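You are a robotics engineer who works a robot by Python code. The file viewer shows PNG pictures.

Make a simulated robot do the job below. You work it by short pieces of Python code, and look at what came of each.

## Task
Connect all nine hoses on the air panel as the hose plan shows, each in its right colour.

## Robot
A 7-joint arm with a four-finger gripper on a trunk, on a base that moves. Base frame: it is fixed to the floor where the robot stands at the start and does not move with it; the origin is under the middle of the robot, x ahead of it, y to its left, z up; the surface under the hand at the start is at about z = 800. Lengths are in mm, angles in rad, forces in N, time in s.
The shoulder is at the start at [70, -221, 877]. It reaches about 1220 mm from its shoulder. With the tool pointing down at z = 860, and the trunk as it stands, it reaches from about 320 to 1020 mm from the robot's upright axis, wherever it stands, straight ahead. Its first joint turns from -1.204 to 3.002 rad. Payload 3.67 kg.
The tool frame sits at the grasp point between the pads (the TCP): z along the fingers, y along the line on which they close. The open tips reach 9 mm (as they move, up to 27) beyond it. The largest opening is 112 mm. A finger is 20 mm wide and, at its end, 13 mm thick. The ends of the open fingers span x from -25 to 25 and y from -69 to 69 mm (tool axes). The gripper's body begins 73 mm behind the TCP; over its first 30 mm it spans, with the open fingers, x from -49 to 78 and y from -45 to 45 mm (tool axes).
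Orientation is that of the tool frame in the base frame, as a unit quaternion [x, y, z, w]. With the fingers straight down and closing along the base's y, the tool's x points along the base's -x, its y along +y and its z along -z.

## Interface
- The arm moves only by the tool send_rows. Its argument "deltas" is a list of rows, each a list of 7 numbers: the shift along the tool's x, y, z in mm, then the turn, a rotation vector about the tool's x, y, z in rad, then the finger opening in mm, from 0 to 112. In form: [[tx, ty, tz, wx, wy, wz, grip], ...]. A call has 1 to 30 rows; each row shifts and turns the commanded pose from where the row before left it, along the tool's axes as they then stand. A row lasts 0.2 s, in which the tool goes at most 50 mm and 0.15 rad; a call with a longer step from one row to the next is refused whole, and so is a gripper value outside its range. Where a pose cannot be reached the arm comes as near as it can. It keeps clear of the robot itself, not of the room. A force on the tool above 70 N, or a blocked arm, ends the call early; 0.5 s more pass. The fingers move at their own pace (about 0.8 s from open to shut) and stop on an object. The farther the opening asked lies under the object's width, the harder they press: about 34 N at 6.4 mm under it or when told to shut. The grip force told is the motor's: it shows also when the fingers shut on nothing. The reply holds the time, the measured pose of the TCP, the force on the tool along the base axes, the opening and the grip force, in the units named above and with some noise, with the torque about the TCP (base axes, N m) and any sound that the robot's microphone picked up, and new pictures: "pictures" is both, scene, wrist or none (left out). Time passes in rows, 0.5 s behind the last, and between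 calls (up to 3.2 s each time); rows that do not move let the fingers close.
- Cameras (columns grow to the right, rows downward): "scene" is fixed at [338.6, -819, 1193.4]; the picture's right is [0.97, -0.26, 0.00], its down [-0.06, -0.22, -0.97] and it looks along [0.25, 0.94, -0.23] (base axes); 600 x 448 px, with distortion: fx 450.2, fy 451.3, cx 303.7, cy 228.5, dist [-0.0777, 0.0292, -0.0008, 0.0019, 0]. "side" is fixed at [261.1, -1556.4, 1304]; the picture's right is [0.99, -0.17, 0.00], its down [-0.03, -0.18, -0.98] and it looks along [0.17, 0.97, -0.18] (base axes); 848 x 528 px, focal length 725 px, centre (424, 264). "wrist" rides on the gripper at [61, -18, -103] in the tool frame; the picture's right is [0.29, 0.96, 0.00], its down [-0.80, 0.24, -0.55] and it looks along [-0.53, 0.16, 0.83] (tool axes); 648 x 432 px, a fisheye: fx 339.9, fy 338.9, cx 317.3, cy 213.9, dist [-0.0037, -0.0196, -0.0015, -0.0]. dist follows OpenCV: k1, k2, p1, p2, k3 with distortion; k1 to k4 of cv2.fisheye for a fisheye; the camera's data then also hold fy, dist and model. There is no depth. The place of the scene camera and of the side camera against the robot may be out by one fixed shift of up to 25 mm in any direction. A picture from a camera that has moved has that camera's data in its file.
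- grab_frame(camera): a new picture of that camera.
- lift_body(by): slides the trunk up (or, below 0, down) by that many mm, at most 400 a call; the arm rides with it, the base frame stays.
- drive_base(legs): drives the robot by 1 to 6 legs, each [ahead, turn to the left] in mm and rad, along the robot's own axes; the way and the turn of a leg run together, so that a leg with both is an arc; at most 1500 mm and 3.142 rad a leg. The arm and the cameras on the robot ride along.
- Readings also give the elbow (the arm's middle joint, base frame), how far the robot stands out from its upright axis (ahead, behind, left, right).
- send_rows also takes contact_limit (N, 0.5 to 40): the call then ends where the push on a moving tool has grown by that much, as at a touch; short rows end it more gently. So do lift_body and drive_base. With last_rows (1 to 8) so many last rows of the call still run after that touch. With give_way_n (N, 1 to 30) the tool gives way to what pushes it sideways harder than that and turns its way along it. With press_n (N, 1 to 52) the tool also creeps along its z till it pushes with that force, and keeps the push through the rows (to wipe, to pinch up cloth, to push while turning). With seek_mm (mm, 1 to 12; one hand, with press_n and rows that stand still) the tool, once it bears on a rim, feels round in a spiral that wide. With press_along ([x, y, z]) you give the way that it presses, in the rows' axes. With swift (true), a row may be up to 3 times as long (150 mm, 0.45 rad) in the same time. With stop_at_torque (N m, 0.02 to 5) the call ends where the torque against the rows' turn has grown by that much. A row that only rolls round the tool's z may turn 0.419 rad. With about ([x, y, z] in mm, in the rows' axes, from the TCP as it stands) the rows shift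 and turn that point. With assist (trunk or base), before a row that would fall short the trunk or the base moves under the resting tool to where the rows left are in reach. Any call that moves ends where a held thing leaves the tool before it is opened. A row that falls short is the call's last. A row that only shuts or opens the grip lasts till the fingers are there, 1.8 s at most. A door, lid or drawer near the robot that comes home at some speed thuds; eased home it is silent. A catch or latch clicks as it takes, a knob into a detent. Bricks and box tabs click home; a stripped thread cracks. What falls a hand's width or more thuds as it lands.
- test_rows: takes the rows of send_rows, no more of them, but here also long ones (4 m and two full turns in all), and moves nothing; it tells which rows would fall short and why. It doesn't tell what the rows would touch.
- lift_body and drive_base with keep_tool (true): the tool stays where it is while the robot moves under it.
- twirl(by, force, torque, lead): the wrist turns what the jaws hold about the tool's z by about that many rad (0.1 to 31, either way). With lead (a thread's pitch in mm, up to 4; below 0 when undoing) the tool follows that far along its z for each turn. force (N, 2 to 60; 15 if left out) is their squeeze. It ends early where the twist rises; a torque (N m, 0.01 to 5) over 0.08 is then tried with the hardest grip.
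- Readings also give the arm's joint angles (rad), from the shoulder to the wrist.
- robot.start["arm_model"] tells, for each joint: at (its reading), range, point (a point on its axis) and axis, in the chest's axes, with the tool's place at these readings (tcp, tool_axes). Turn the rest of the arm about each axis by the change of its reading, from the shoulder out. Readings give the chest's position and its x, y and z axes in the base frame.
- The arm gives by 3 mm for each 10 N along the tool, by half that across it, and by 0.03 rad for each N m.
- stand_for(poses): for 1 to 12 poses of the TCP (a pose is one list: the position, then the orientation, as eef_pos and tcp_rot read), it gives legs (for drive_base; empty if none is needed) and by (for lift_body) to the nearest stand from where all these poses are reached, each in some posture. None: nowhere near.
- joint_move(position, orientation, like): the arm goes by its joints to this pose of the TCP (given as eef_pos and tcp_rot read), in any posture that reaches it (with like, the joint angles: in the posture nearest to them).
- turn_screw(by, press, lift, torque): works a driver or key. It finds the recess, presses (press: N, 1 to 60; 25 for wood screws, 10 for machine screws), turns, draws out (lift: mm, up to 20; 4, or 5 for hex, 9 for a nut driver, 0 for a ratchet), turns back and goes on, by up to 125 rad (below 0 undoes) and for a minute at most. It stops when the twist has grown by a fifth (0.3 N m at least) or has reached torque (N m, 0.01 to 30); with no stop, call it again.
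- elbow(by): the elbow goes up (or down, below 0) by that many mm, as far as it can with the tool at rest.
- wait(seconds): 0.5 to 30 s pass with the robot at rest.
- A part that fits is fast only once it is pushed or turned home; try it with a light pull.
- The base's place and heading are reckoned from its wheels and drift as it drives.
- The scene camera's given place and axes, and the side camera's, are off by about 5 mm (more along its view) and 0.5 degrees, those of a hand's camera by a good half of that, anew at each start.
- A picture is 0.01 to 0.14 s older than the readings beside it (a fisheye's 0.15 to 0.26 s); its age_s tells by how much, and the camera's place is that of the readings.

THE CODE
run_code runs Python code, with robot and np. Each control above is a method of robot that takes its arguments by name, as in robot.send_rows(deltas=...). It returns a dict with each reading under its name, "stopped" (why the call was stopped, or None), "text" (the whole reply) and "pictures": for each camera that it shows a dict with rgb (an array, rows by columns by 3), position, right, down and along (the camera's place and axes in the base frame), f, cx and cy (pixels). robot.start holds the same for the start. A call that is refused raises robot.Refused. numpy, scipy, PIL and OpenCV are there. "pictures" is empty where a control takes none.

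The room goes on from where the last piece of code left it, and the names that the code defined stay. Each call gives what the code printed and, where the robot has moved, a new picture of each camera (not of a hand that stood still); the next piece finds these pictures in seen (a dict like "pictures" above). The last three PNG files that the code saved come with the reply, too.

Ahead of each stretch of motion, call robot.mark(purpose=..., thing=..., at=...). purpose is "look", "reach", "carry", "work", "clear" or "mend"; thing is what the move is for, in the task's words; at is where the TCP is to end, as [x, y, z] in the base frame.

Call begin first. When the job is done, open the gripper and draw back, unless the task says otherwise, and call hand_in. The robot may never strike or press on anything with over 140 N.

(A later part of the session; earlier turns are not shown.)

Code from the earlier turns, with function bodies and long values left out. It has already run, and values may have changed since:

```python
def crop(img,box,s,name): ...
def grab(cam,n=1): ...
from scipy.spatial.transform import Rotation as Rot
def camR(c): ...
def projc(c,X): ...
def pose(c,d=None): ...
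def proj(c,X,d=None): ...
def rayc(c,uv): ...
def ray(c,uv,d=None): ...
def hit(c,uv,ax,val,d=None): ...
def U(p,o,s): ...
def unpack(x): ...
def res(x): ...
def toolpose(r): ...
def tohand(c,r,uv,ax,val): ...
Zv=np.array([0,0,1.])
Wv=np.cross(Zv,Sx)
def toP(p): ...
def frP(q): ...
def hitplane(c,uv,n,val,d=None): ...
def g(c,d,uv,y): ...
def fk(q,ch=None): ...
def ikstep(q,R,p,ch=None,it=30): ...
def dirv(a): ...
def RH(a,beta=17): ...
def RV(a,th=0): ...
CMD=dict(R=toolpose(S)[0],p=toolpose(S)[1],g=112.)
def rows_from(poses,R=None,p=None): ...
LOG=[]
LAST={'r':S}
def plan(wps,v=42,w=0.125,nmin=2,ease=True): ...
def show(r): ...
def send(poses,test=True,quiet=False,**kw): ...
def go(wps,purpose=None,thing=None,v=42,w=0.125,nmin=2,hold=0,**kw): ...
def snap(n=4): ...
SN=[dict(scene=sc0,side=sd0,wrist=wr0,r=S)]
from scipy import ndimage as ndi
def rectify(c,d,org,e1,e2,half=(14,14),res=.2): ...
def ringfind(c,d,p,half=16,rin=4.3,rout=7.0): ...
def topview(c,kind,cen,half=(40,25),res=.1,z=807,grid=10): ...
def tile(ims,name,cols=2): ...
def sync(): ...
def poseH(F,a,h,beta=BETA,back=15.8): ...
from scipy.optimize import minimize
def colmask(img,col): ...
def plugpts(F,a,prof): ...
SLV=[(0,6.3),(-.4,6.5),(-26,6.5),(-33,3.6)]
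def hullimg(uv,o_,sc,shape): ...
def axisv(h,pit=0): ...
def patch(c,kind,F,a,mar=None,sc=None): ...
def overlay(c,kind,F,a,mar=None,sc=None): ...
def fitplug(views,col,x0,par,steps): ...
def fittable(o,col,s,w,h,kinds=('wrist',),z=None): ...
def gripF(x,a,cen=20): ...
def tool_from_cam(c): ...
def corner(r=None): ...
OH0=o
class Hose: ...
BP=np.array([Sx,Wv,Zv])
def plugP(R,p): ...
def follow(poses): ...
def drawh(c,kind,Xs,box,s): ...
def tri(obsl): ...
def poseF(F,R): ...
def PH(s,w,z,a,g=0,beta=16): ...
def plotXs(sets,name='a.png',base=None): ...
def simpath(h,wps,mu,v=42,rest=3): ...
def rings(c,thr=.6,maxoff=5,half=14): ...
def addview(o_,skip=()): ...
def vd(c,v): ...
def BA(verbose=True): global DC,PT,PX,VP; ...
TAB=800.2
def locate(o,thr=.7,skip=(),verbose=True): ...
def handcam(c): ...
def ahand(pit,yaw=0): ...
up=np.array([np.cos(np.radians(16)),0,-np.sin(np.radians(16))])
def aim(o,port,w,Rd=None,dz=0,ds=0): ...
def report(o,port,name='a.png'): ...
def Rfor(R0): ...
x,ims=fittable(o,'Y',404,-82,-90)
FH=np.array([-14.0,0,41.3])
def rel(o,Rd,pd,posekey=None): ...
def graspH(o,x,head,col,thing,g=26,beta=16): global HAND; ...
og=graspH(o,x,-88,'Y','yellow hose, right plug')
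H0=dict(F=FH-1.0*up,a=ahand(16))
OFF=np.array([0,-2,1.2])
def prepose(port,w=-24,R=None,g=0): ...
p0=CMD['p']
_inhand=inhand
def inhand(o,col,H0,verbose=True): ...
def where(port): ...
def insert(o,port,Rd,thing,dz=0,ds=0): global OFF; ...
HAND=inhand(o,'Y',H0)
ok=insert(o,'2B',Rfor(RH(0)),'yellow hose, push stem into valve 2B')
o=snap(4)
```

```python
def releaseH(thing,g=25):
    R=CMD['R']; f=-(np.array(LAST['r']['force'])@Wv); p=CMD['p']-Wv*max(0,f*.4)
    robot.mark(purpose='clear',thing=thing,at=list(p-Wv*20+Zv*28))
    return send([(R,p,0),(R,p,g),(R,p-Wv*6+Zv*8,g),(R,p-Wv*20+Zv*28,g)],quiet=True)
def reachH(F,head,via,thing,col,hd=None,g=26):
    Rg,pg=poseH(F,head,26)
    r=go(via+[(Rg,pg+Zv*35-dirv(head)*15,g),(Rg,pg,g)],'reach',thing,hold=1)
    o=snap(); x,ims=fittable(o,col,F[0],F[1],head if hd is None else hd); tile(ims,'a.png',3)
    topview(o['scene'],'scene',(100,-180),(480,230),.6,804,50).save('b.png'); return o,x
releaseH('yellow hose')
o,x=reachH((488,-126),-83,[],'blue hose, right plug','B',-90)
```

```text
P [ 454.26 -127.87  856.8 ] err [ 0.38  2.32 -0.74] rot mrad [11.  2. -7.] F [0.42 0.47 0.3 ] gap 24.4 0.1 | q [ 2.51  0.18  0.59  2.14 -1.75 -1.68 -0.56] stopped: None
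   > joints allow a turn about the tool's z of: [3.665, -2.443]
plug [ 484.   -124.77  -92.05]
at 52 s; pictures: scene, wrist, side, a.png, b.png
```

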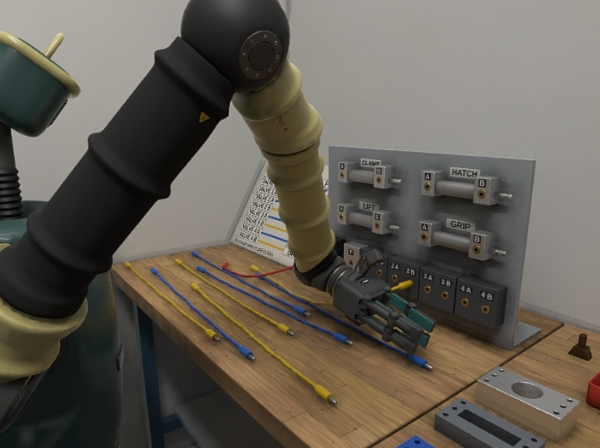

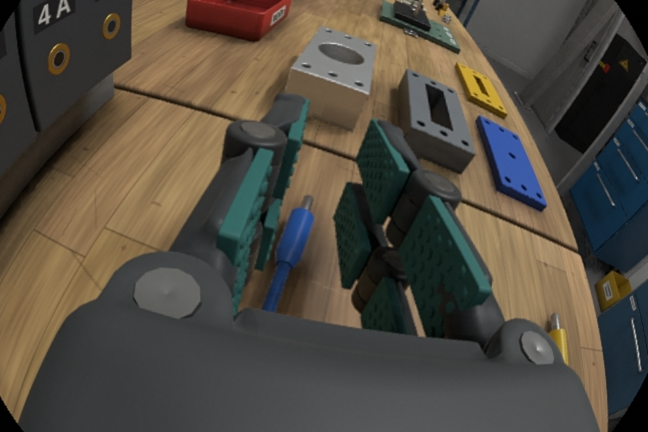

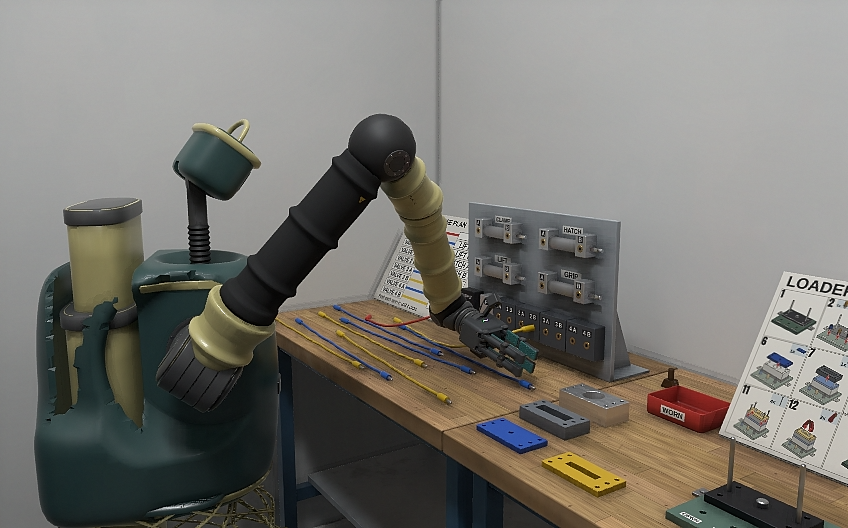

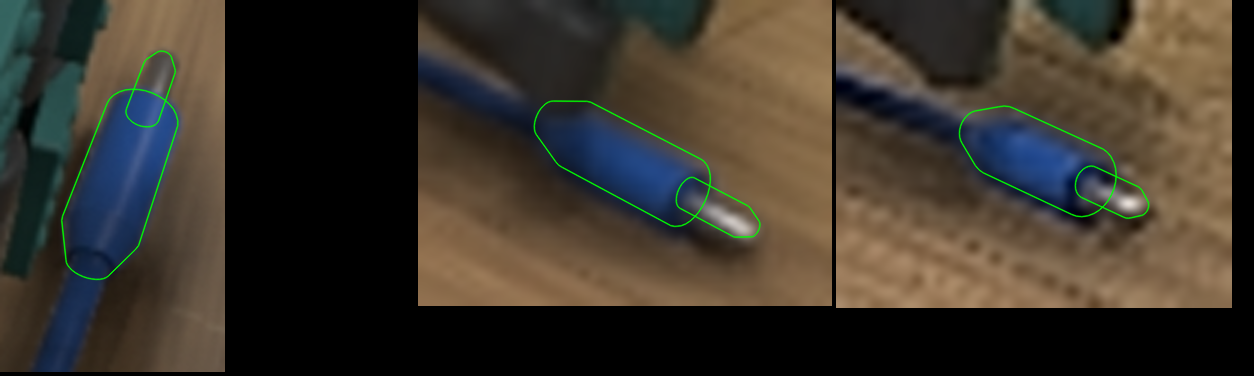

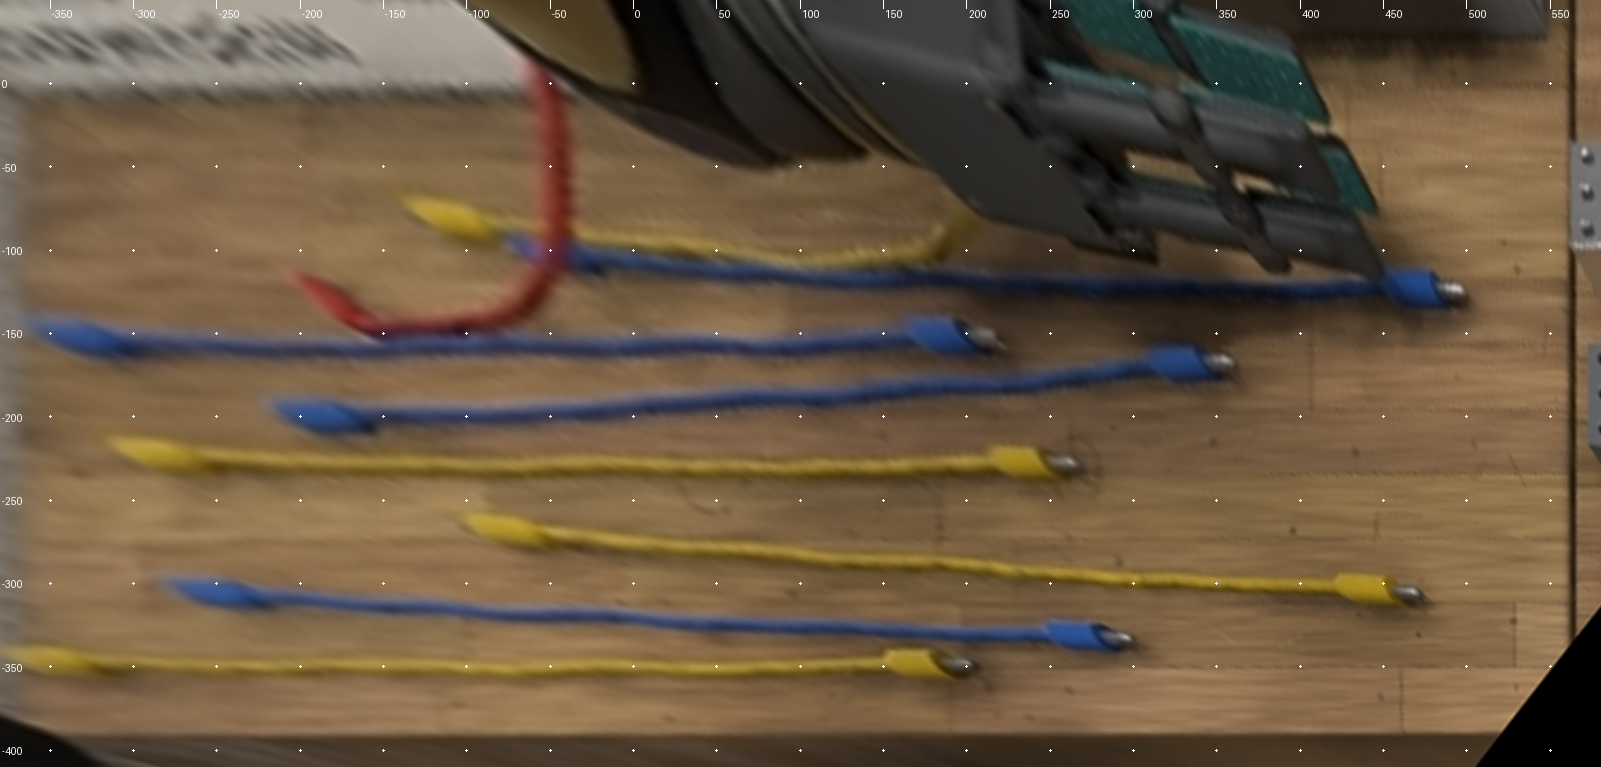

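```python
def graspH(o,x,head,col,thing,g=26,beta=16,low=.3):
    global HAND,H0
    Fg=gripF(x,head); Rd=RH(head,beta); pd=frP([Fg[0],Fg[1],TAB+6.5])-Rd@(FH-.5*ahand(beta))
    R,p=rel(o,Rd,pd-Zv*low); print('delta',BP@(p-CMD['p']))
    robot.mark(purpose='reach',thing=thing,at=list(p))
    poses=[(R,p+Zv*16,g),(R,p+Zv*7,g),(R,p+Zv*2,g),(R,p,g),(R,p,g),(R,p,0),(R,p,0)]
    r=send(poses); o2=snap()
    R2,p2=tool_from_cam(o2['wrist']); dz=p2[2]-pd[2]; print('dz',round(dz,2))
    H0=dict(F=FH-(dz*.7+.5)*up,a=ahand(beta)); HAND=inhand(o2,col,H0); o2['hand']=HAND
    tile([overlay(handcam(o2['wrist']),'wrist',HAND['F'],HAND['a'],30,5)]+[overlay(o2[k],k,p2+R2@HAND['F'],R2@HAND['a'],14,10) for k in ('scene','side')],'c.png',3)
    assert 11.5<r['finger_gap']<14.5
    return o2
def carryH(port,via,col,thing,v=32):
    global HAND
    r=go([(CMD['R'],CMD['p']+Zv*22,0)]+via+[prepose(port)],'carry',thing,v=v,w=.125,hold=1)
    o=snap(6); locate(o); HAND=inhand(o,col,H0); report(o,port); return o
og=graspH(o,x,-83,'B','blue hose, right plug')
OFF=np.array([-1,0,0])
o=carryH('3A',[PH(440,-95,862,-52)],'B','blue hose, to valve 3A')
```

```text
delta [ -3.65   1.67 -26.54]
P [ 449.71 -126.81  832.4 ] err [-0.52  1.71  1.41] rot mrad [12. -1. -0.] F [ 0.31 -2.09  3.4 ] gap 13.0 34.5 | q [ 2.46  0.15  0.58  2.15 -1.77 -1.68 -0.52] stopped: None
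   > mean force: [-1.59, -0.67, 4.03]
   > joints allow a turn about the tool's z of: [3.491, -2.443]
dz -0.99
in hand raw axial, yaw -1.03 4.34
P [386.36 -55.12 898.4 ] err [-0.28  0.39 -0.5 ] rot mrad [17. -3. -1.] F [0.35 0.07 0.3 ] gap 13.0 33.7 | q [ 2.45  0.86  0.75  2.33 -2.86 -0.71 -1.25] stopped: None
   > joints allow a turn about the tool's z of: [5.411, -1.745]
locate ['GB', 'P', '1A', '1B', '2A', '4A', '4B'] off [-0.17 -0.34 -0.41] [-1.29  1.26  1.93] cost 2.4
in hand raw axial, yaw 0.09 3.99
plug-port [  0.12 -21.55  -1.02] axis deg [-0.41  0.63]
at 57 s; pictures: scene, wrist, side, c.png, a.png
```

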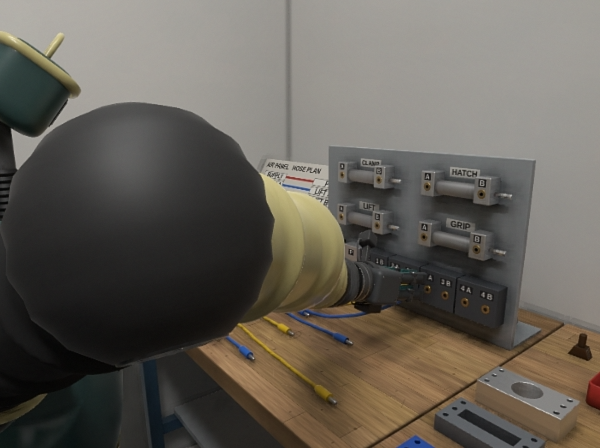

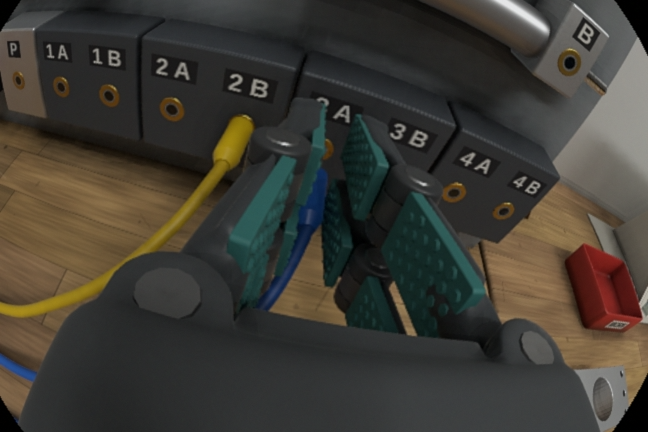

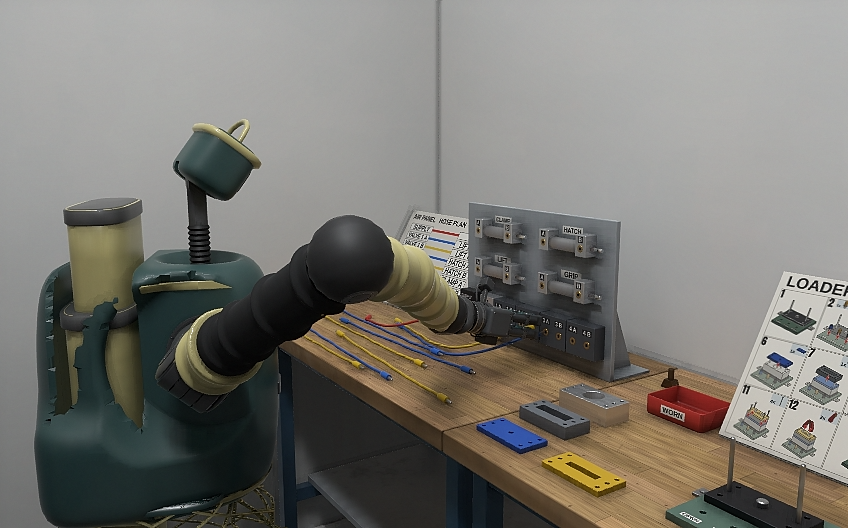

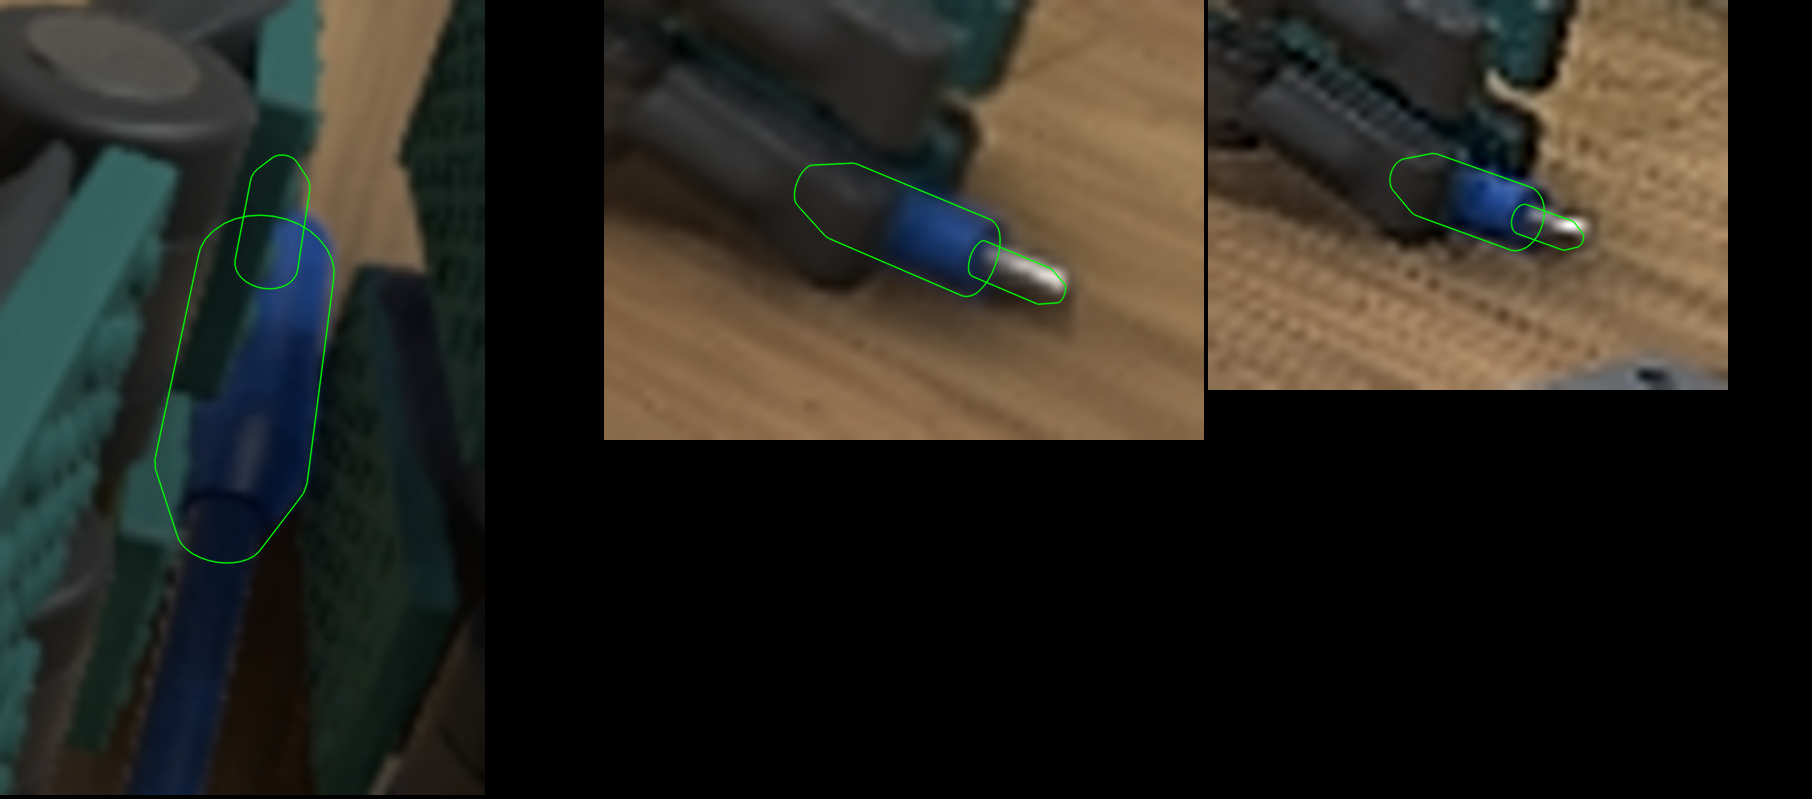

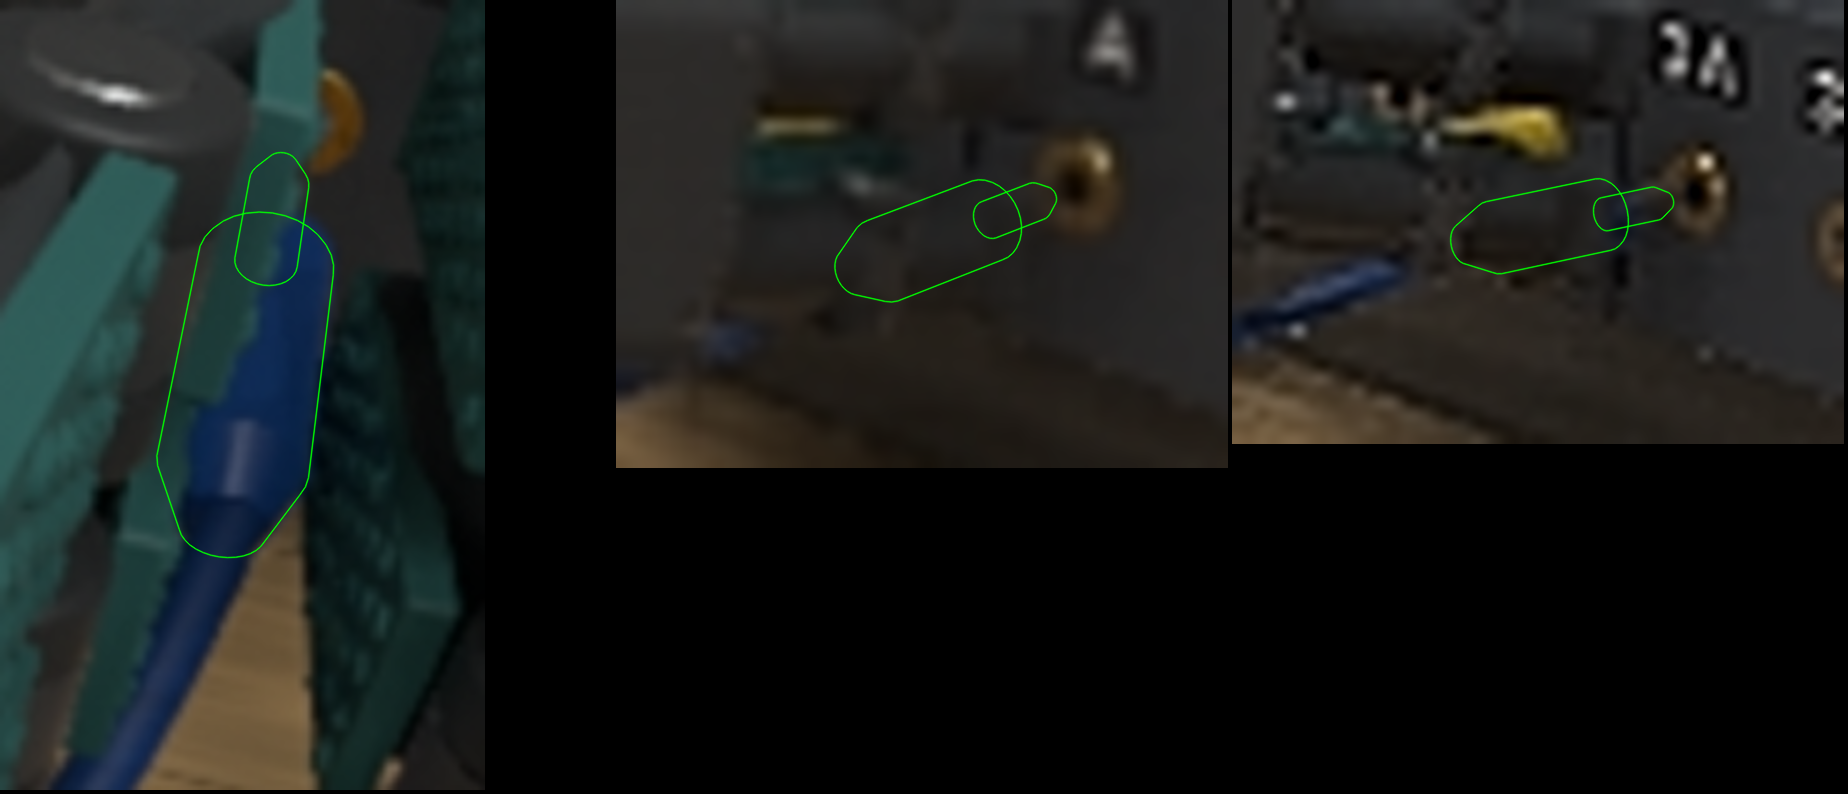

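```python
def send(poses,test=True,quiet=False,**kw):
    rows=rows_from(poses)
    if test:
        tt=robot.test_rows(deltas=rows[:30])['text']
        if 'every row is in reach' not in tt: print('NOT SENT',tt); raise RuntimeError(tt)
    for i in range(0,len(rows),30):
        r=robot.send_rows(deltas=rows[i:i+30],**kw); LAST['r']=r; LOG.append(r)
        k=min(i+30,len(rows))-1
        if r['stopped']:
            import re
            m=re.search(r'row (\d+)',r['stopped']); k=i+int(m.group(1))-1 if m else k
            Rm,pm=toolpose(r); R_=poses[k][0]
            CMD['R']=R_ if Rot.from_matrix(R_@Rm.T).magnitude()<.04 else Rm
            CMD['p']=pm-np.array(r['force'])*.3; CMD['g']=poses[k][2]; break
        CMD['R'],CMD['p'],CMD['g']=poses[k]
    if not quiet: show(r)
    return r
def resync(o):
    R,p=o['pose'] if 'pose' in o else tool_from_cam(o['wrist']); CMD['R'],CMD['p']=R.copy(),p.copy()
resync(o)
ok=insert(o,'3A',Rfor(RH(0)),'blue hose, push stem into valve 3A',dz=.4); print(ok)
```

```text
P [386.5  -40.41 900.3 ] err [ 0.92 -0.78  1.  ] rot mrad [-5.  4. -3.] F [-1.45 -1.88 -4.2 ] gap 13.0 33.1 | q [ 2.41  0.85  0.79  2.29 -2.8  -0.7  -1.3 ] stopped: None
   > joints allow a turn about the tool's z of: [5.411, -1.745]
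  at [ 0.51 -7.64 -0.11]
P [387.13 -32.53 900.3 ] err [ 1.54 -7.9   1.  ] rot mrad [-14.   7.  -7.] F [ -0.08 -20.71  -3.1 ] gap 13.0 34.1 | q [ 2.4   0.83  0.81  2.27 -2.77 -0.69 -1.31] stopped: None
   > joints allow a turn about the tool's z of: [5.411, -1.745]
   > heard: snap
  at [ 0.39  0.23 -0.1 ]
True
at 61 s; pictures: scene, wrist, side
```

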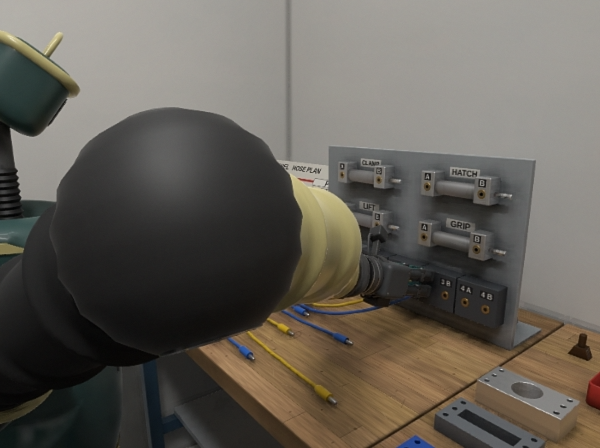

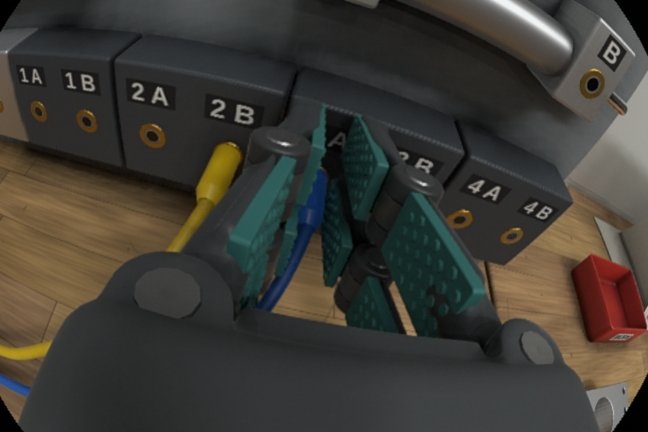

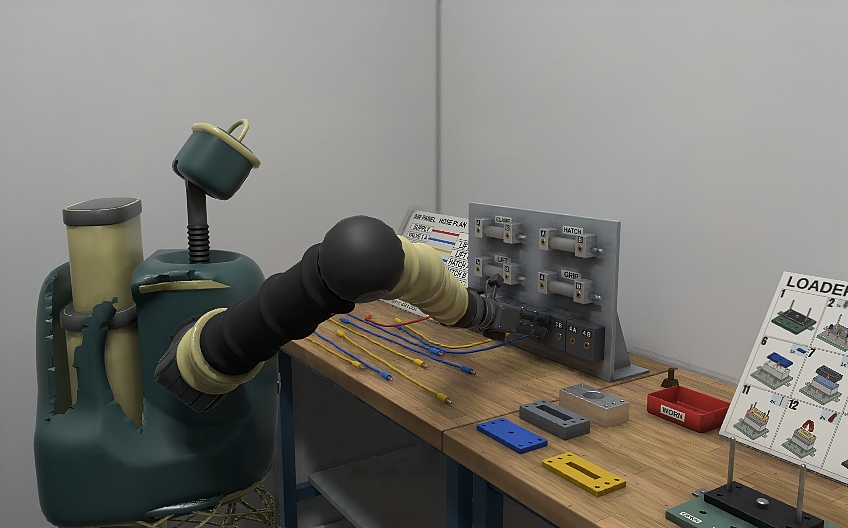

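```python
o=snap(8)
crop(o['side']['rgb'],(355,300,555,410),8,'a.png')
topview(o['side'],'side',(150,-170),(330,130),.45,804,50).save('b.png')
```

```text
at 61 s; pictures: a.png, b.png
```

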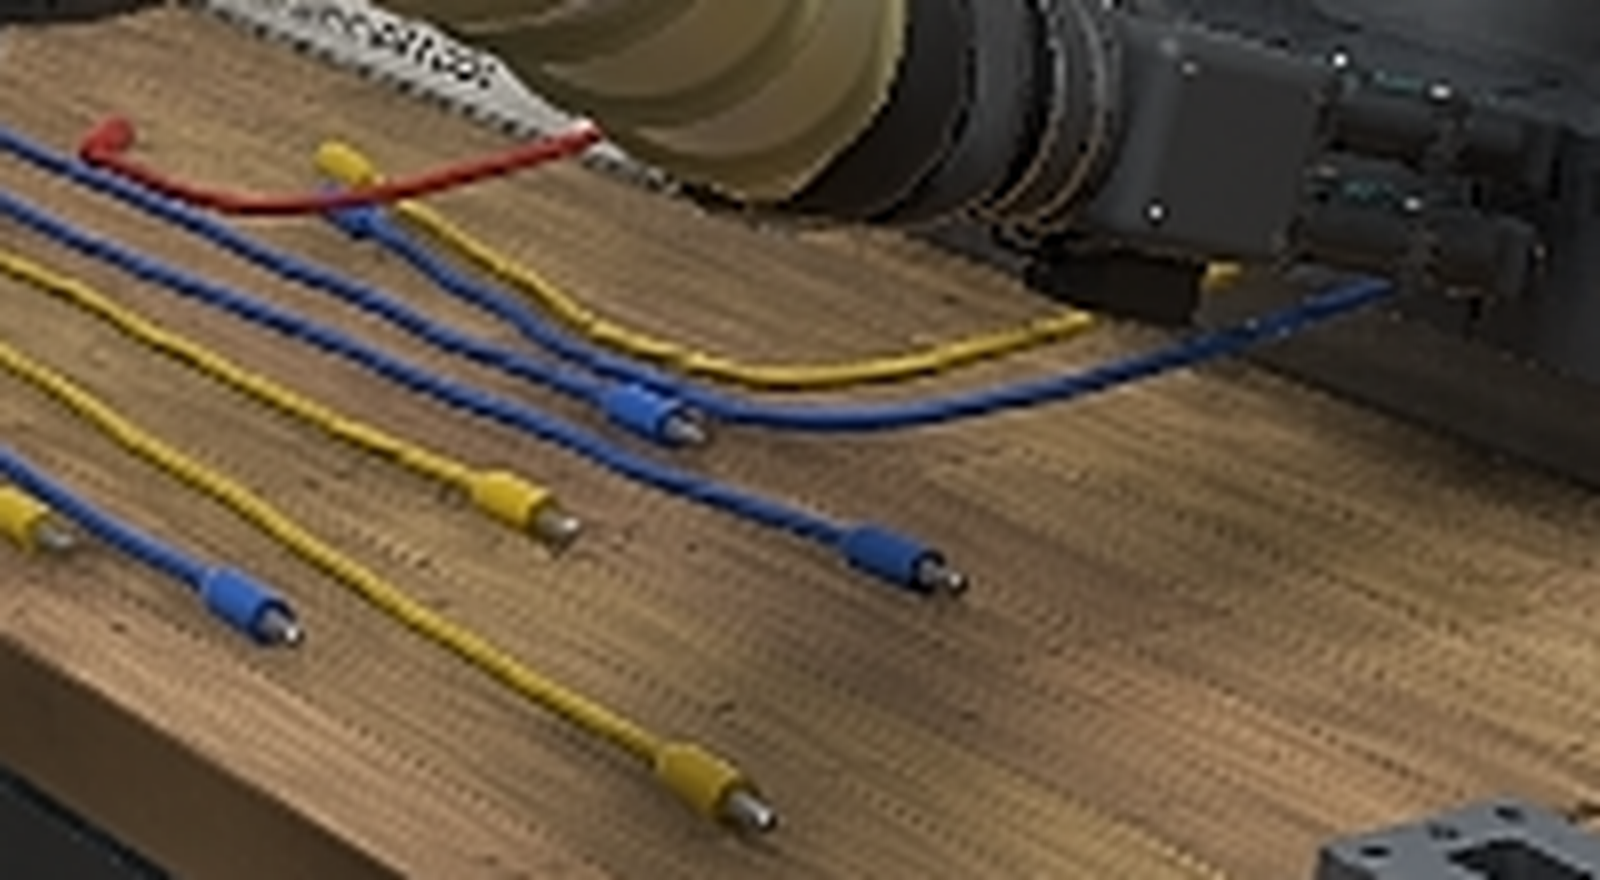

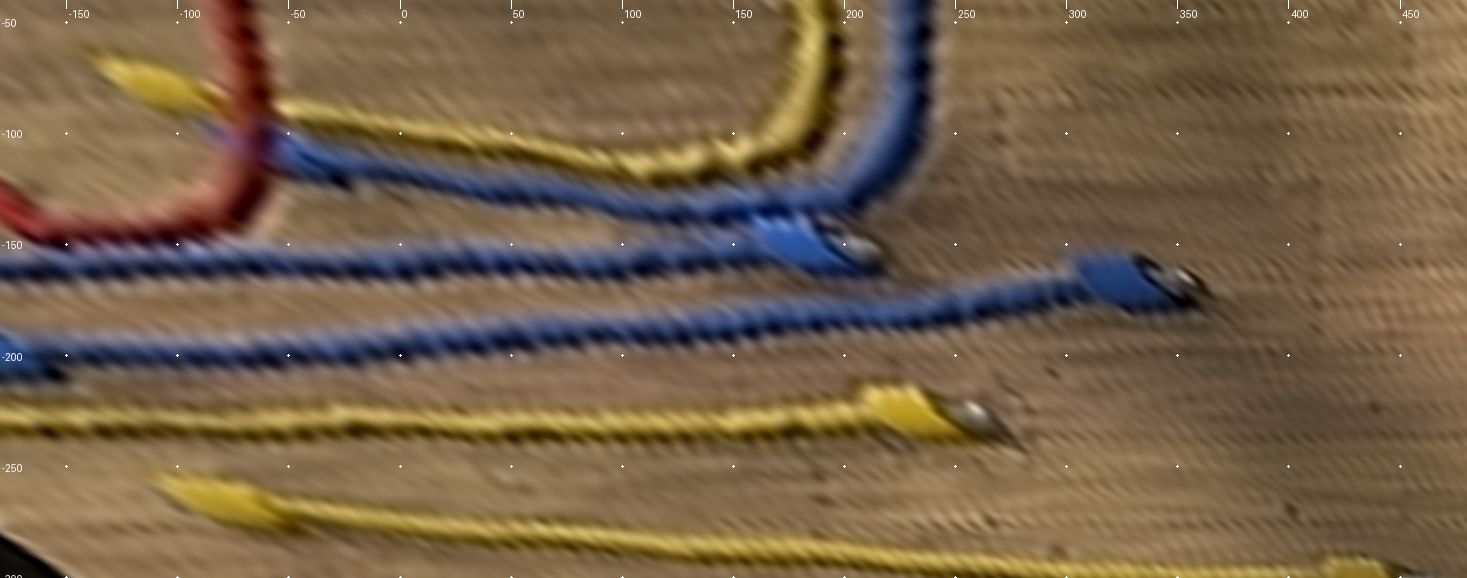

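```python
releaseH('blue hose')
o,x=reachH((205,-158),-86,[(RH(-35),frP([285,-110,945]),22)],'second blue hose, right plug','B',-88,g=22)
topview(o['wrist'],'wrist',(190,-160),(60,45),.1,803).save('c.png')
```

```text
P [ 170.64 -156.73  858.8 ] err [-0.06  3.67  1.26] rot mrad [ 2.  4. -1.] F [-0.9   0.71  0.9 ] gap 22.0 0.1 | q [ 2.53 -0.22  0.94  2.02 -1.24 -1.84 -0.39] stopped: None
   > joints allow a turn about the tool's z of: [0.175, -2.618]
plug [ 203.69 -153.39  -91.05]
at 66 s; pictures: scene, wrist, side, a.png, b.png, c.png
```

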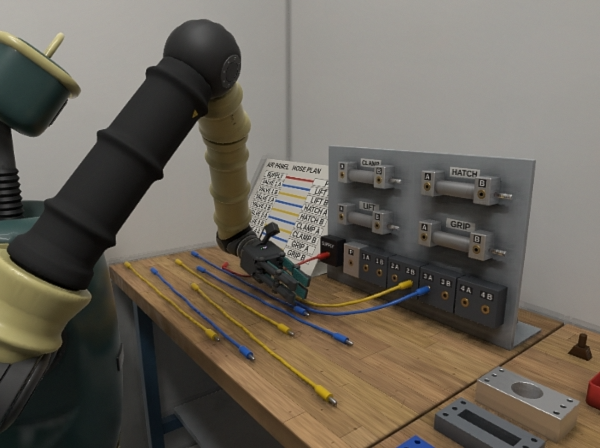

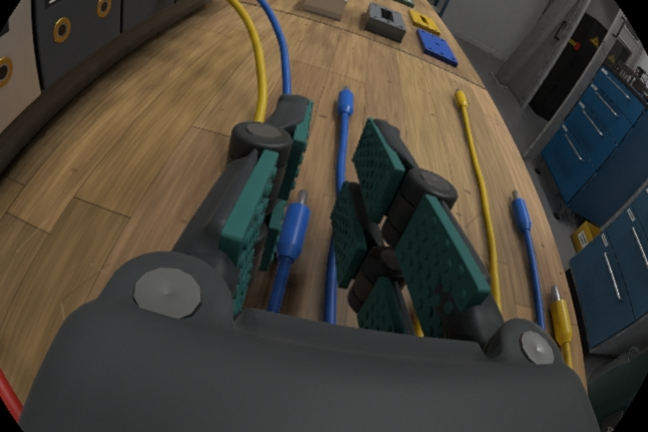

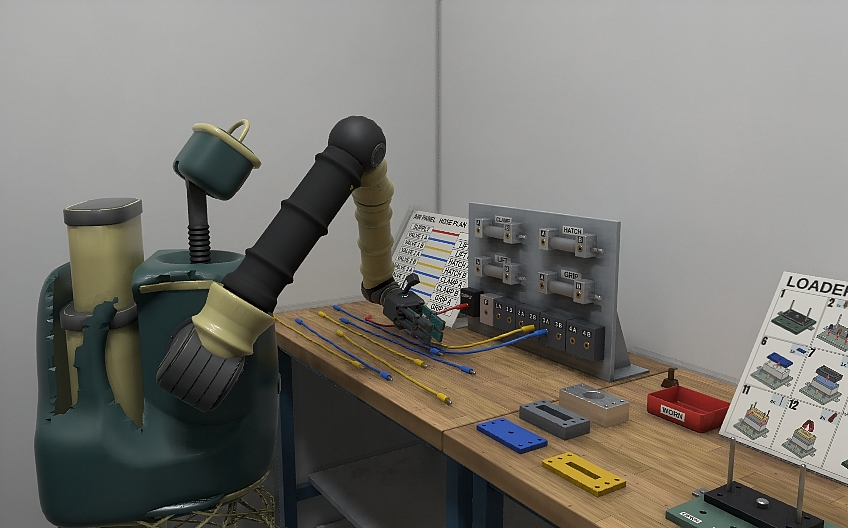

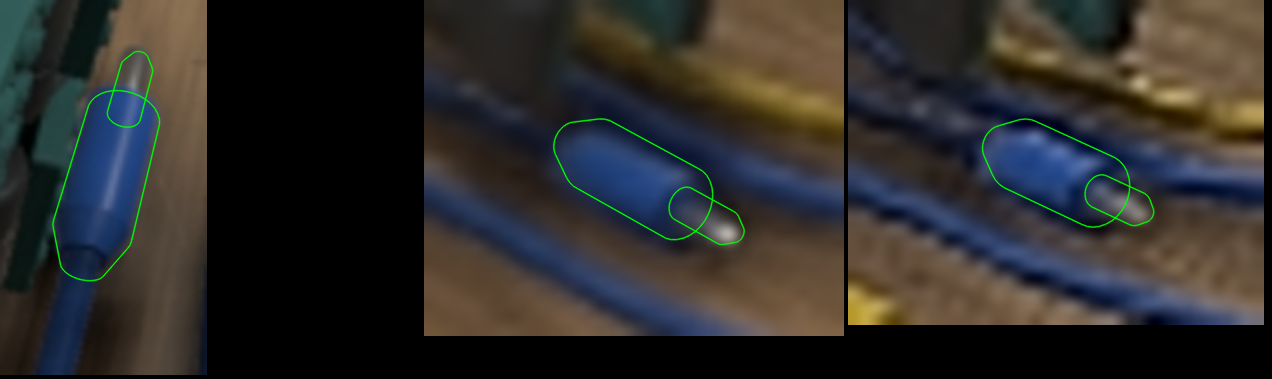

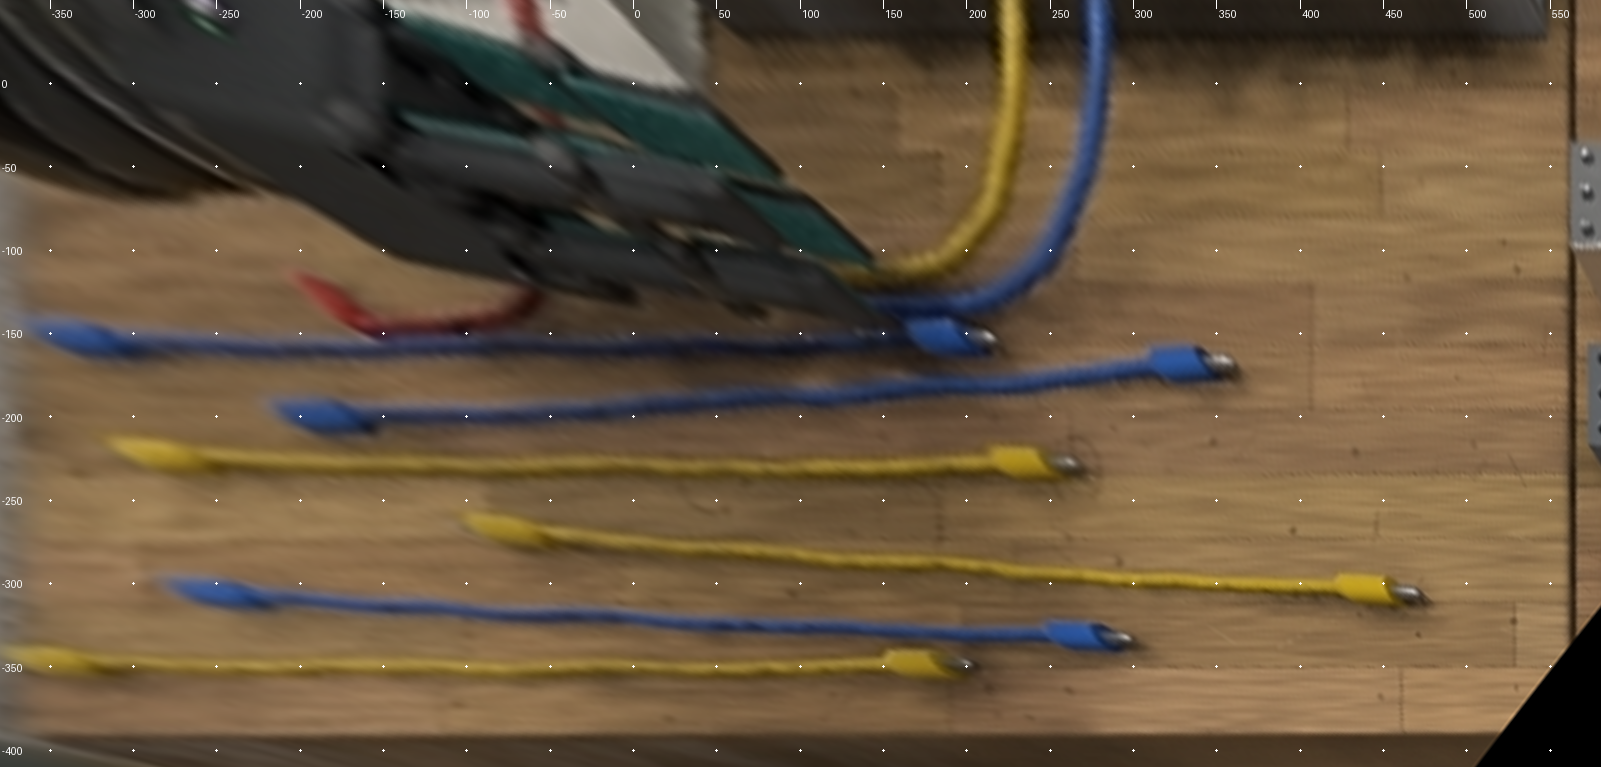

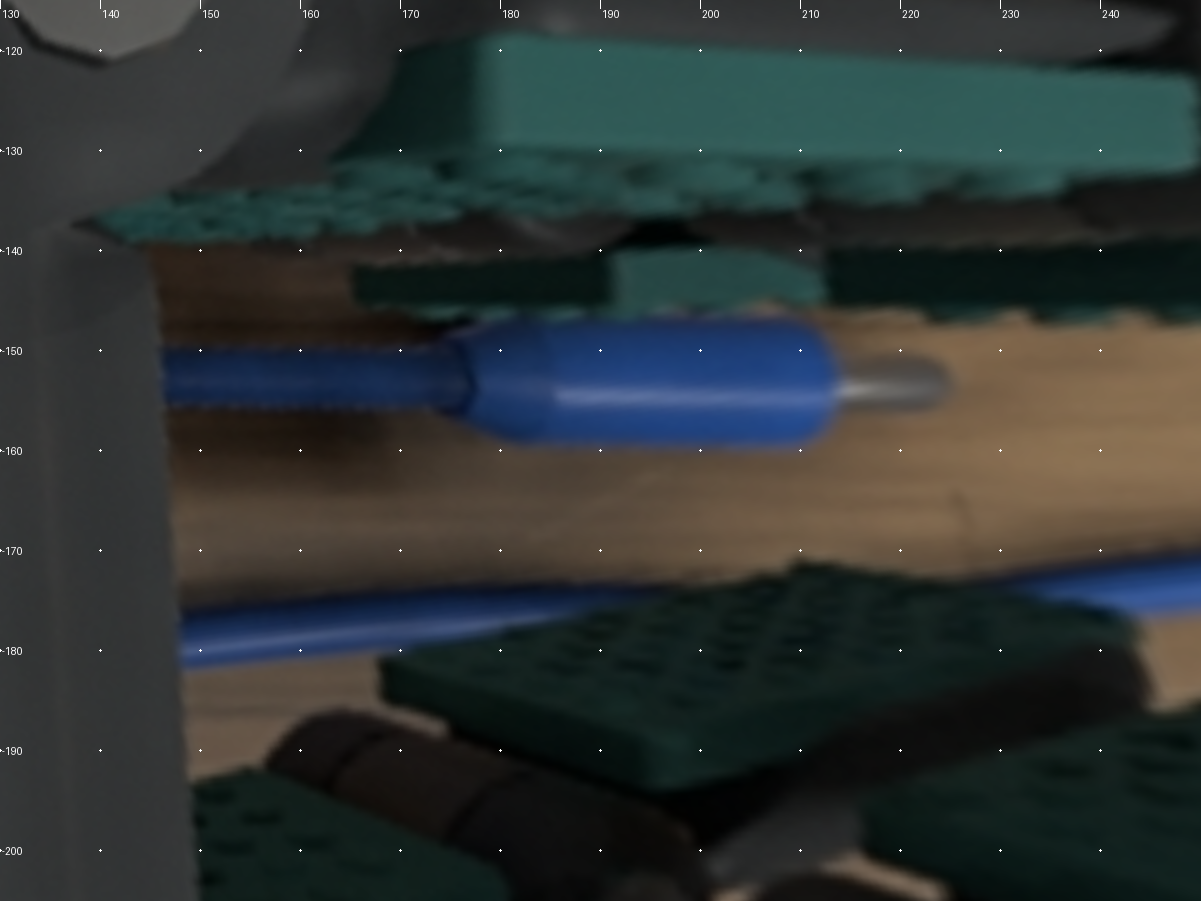

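```python
def graspH(o,x,head,col,thing,g=26,beta=16,low=0,careful=False,shift=0):
    global HAND,H0
    Fg=gripF(x,head); Rd=RH(head,beta); pd=frP([Fg[0],Fg[1],TAB+6.5])-Rd@(FH-.5*ahand(beta))
    R,p=rel(o,Rd,pd-Zv*low+Rd[:,1]*shift); print('delta',BP@(p-CMD['p']))
    robot.mark(purpose='reach',thing=thing,at=list(p))
    poses=[(R,p+Zv*17,g),(R,p+Zv*9,g),(R,p+Zv*4,g),(R,p+Zv*1.5,g),(R,p,g)]
    if careful:
        r=send(poses,contact_limit=6); dz=tool_from_cam(grab('wrist')[0])[1][2]-pd[2]
        if dz>1.6: print('BLOCKED',dz); return snap()
        r=send([(R,CMD['p'],0)]*2)
    else: r=send(poses+[(R,p,0),(R,p,0)])
    o2=snap()
    R2,p2=tool_from_cam(o2['wrist']); dz=p2[2]-pd[2]; print('dz',round(dz,2))
    H0=dict(F=FH-(dz*.7+.5)*up,a=ahand(beta)); HAND=inhand(o2,col,H0); o2['hand']=HAND
    tile([overlay(handcam(o2['wrist']),'wrist',HAND['F'],HAND['a'],30,5)]+[overlay(o2[k],k,p2+R2@HAND['F'],R2@HAND['a'],14,10) for k in ('scene','side')],'c.png',3)
    assert 11.5<r['finger_gap']<14.5
    return o2
og=graspH(o,x,-88,'B','second blue hose, right plug',g=17.5,careful=True,shift=.3)
```

```text
delta [ -1.18   2.19 -26.45]
P [ 169.85 -156.28  837.1 ] err [-0.03  0.01  0.24] rot mrad [5. 5. 1.] F [-0.09  0.04  0.8 ] gap 16.6 0.0 | q [ 2.5  -0.25  0.92  2.01 -1.22 -1.83 -0.35] stopped: stopped in row 5: the force on the tool changed by as much as was asked; the commanded pose now lies on the row's line, as far along as the tool got
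   > joints allow a turn about the tool's z of: [0.0, -2.618]
   > stopped in row 5: the force on the tool changed by as much as was asked; the commanded pose now lies on the row's line, as far along as the tool got
BLOCKED 3.279144408756906
at 69 s; pictures: scene, wrist, side
```

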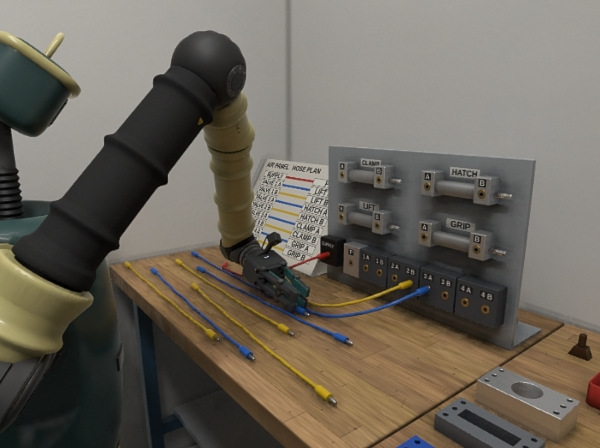

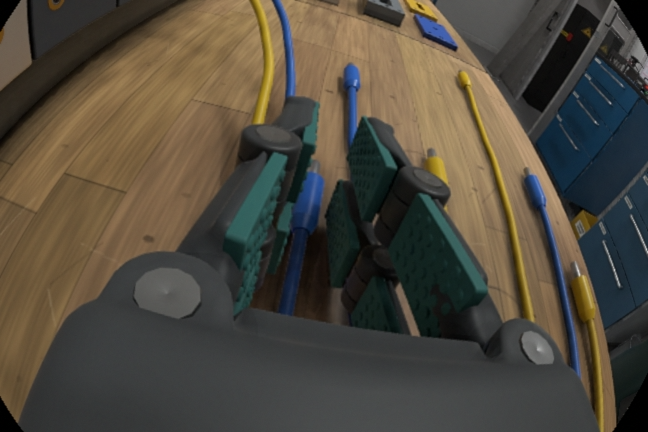

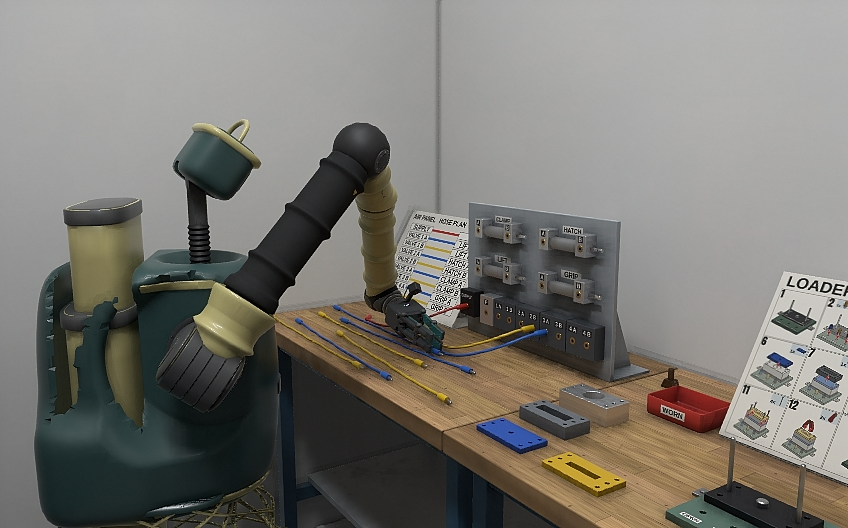

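```python
o=og
print(LAST['r']['ft_torque'])
R,p=tool_from_cam(o['wrist']); print(toP(p))
x2,ims=fittable(o,'B',204,-153.4,-90); print('F in tool',R.T@(frP([x2[0],x2[1],TAB+6.5])-p))
tile([crop(o['scene']['rgb'],(270,280,340,335),11,'t.png'),crop(o['side']['rgb'],(405,325,470,376),12,'t.png')],'a.png')
a=topview(o['wrist'],'wrist',(260,-150),(130,50),.2,803); b=topview(SN[-2]['wrist'],'wrist',(260,-150),(130,50),.2,803); tile([a,b],'b.png',1)
```

```text
[-0.01, -0.04, -0.04]
[ 169.79 -155.09  834.89]
plug [ 204.2  -153.13  -90.06]
F in tool [-17.4   -0.61  40.98]
at 69 s; pictures: t.png, a.png, b.png
```

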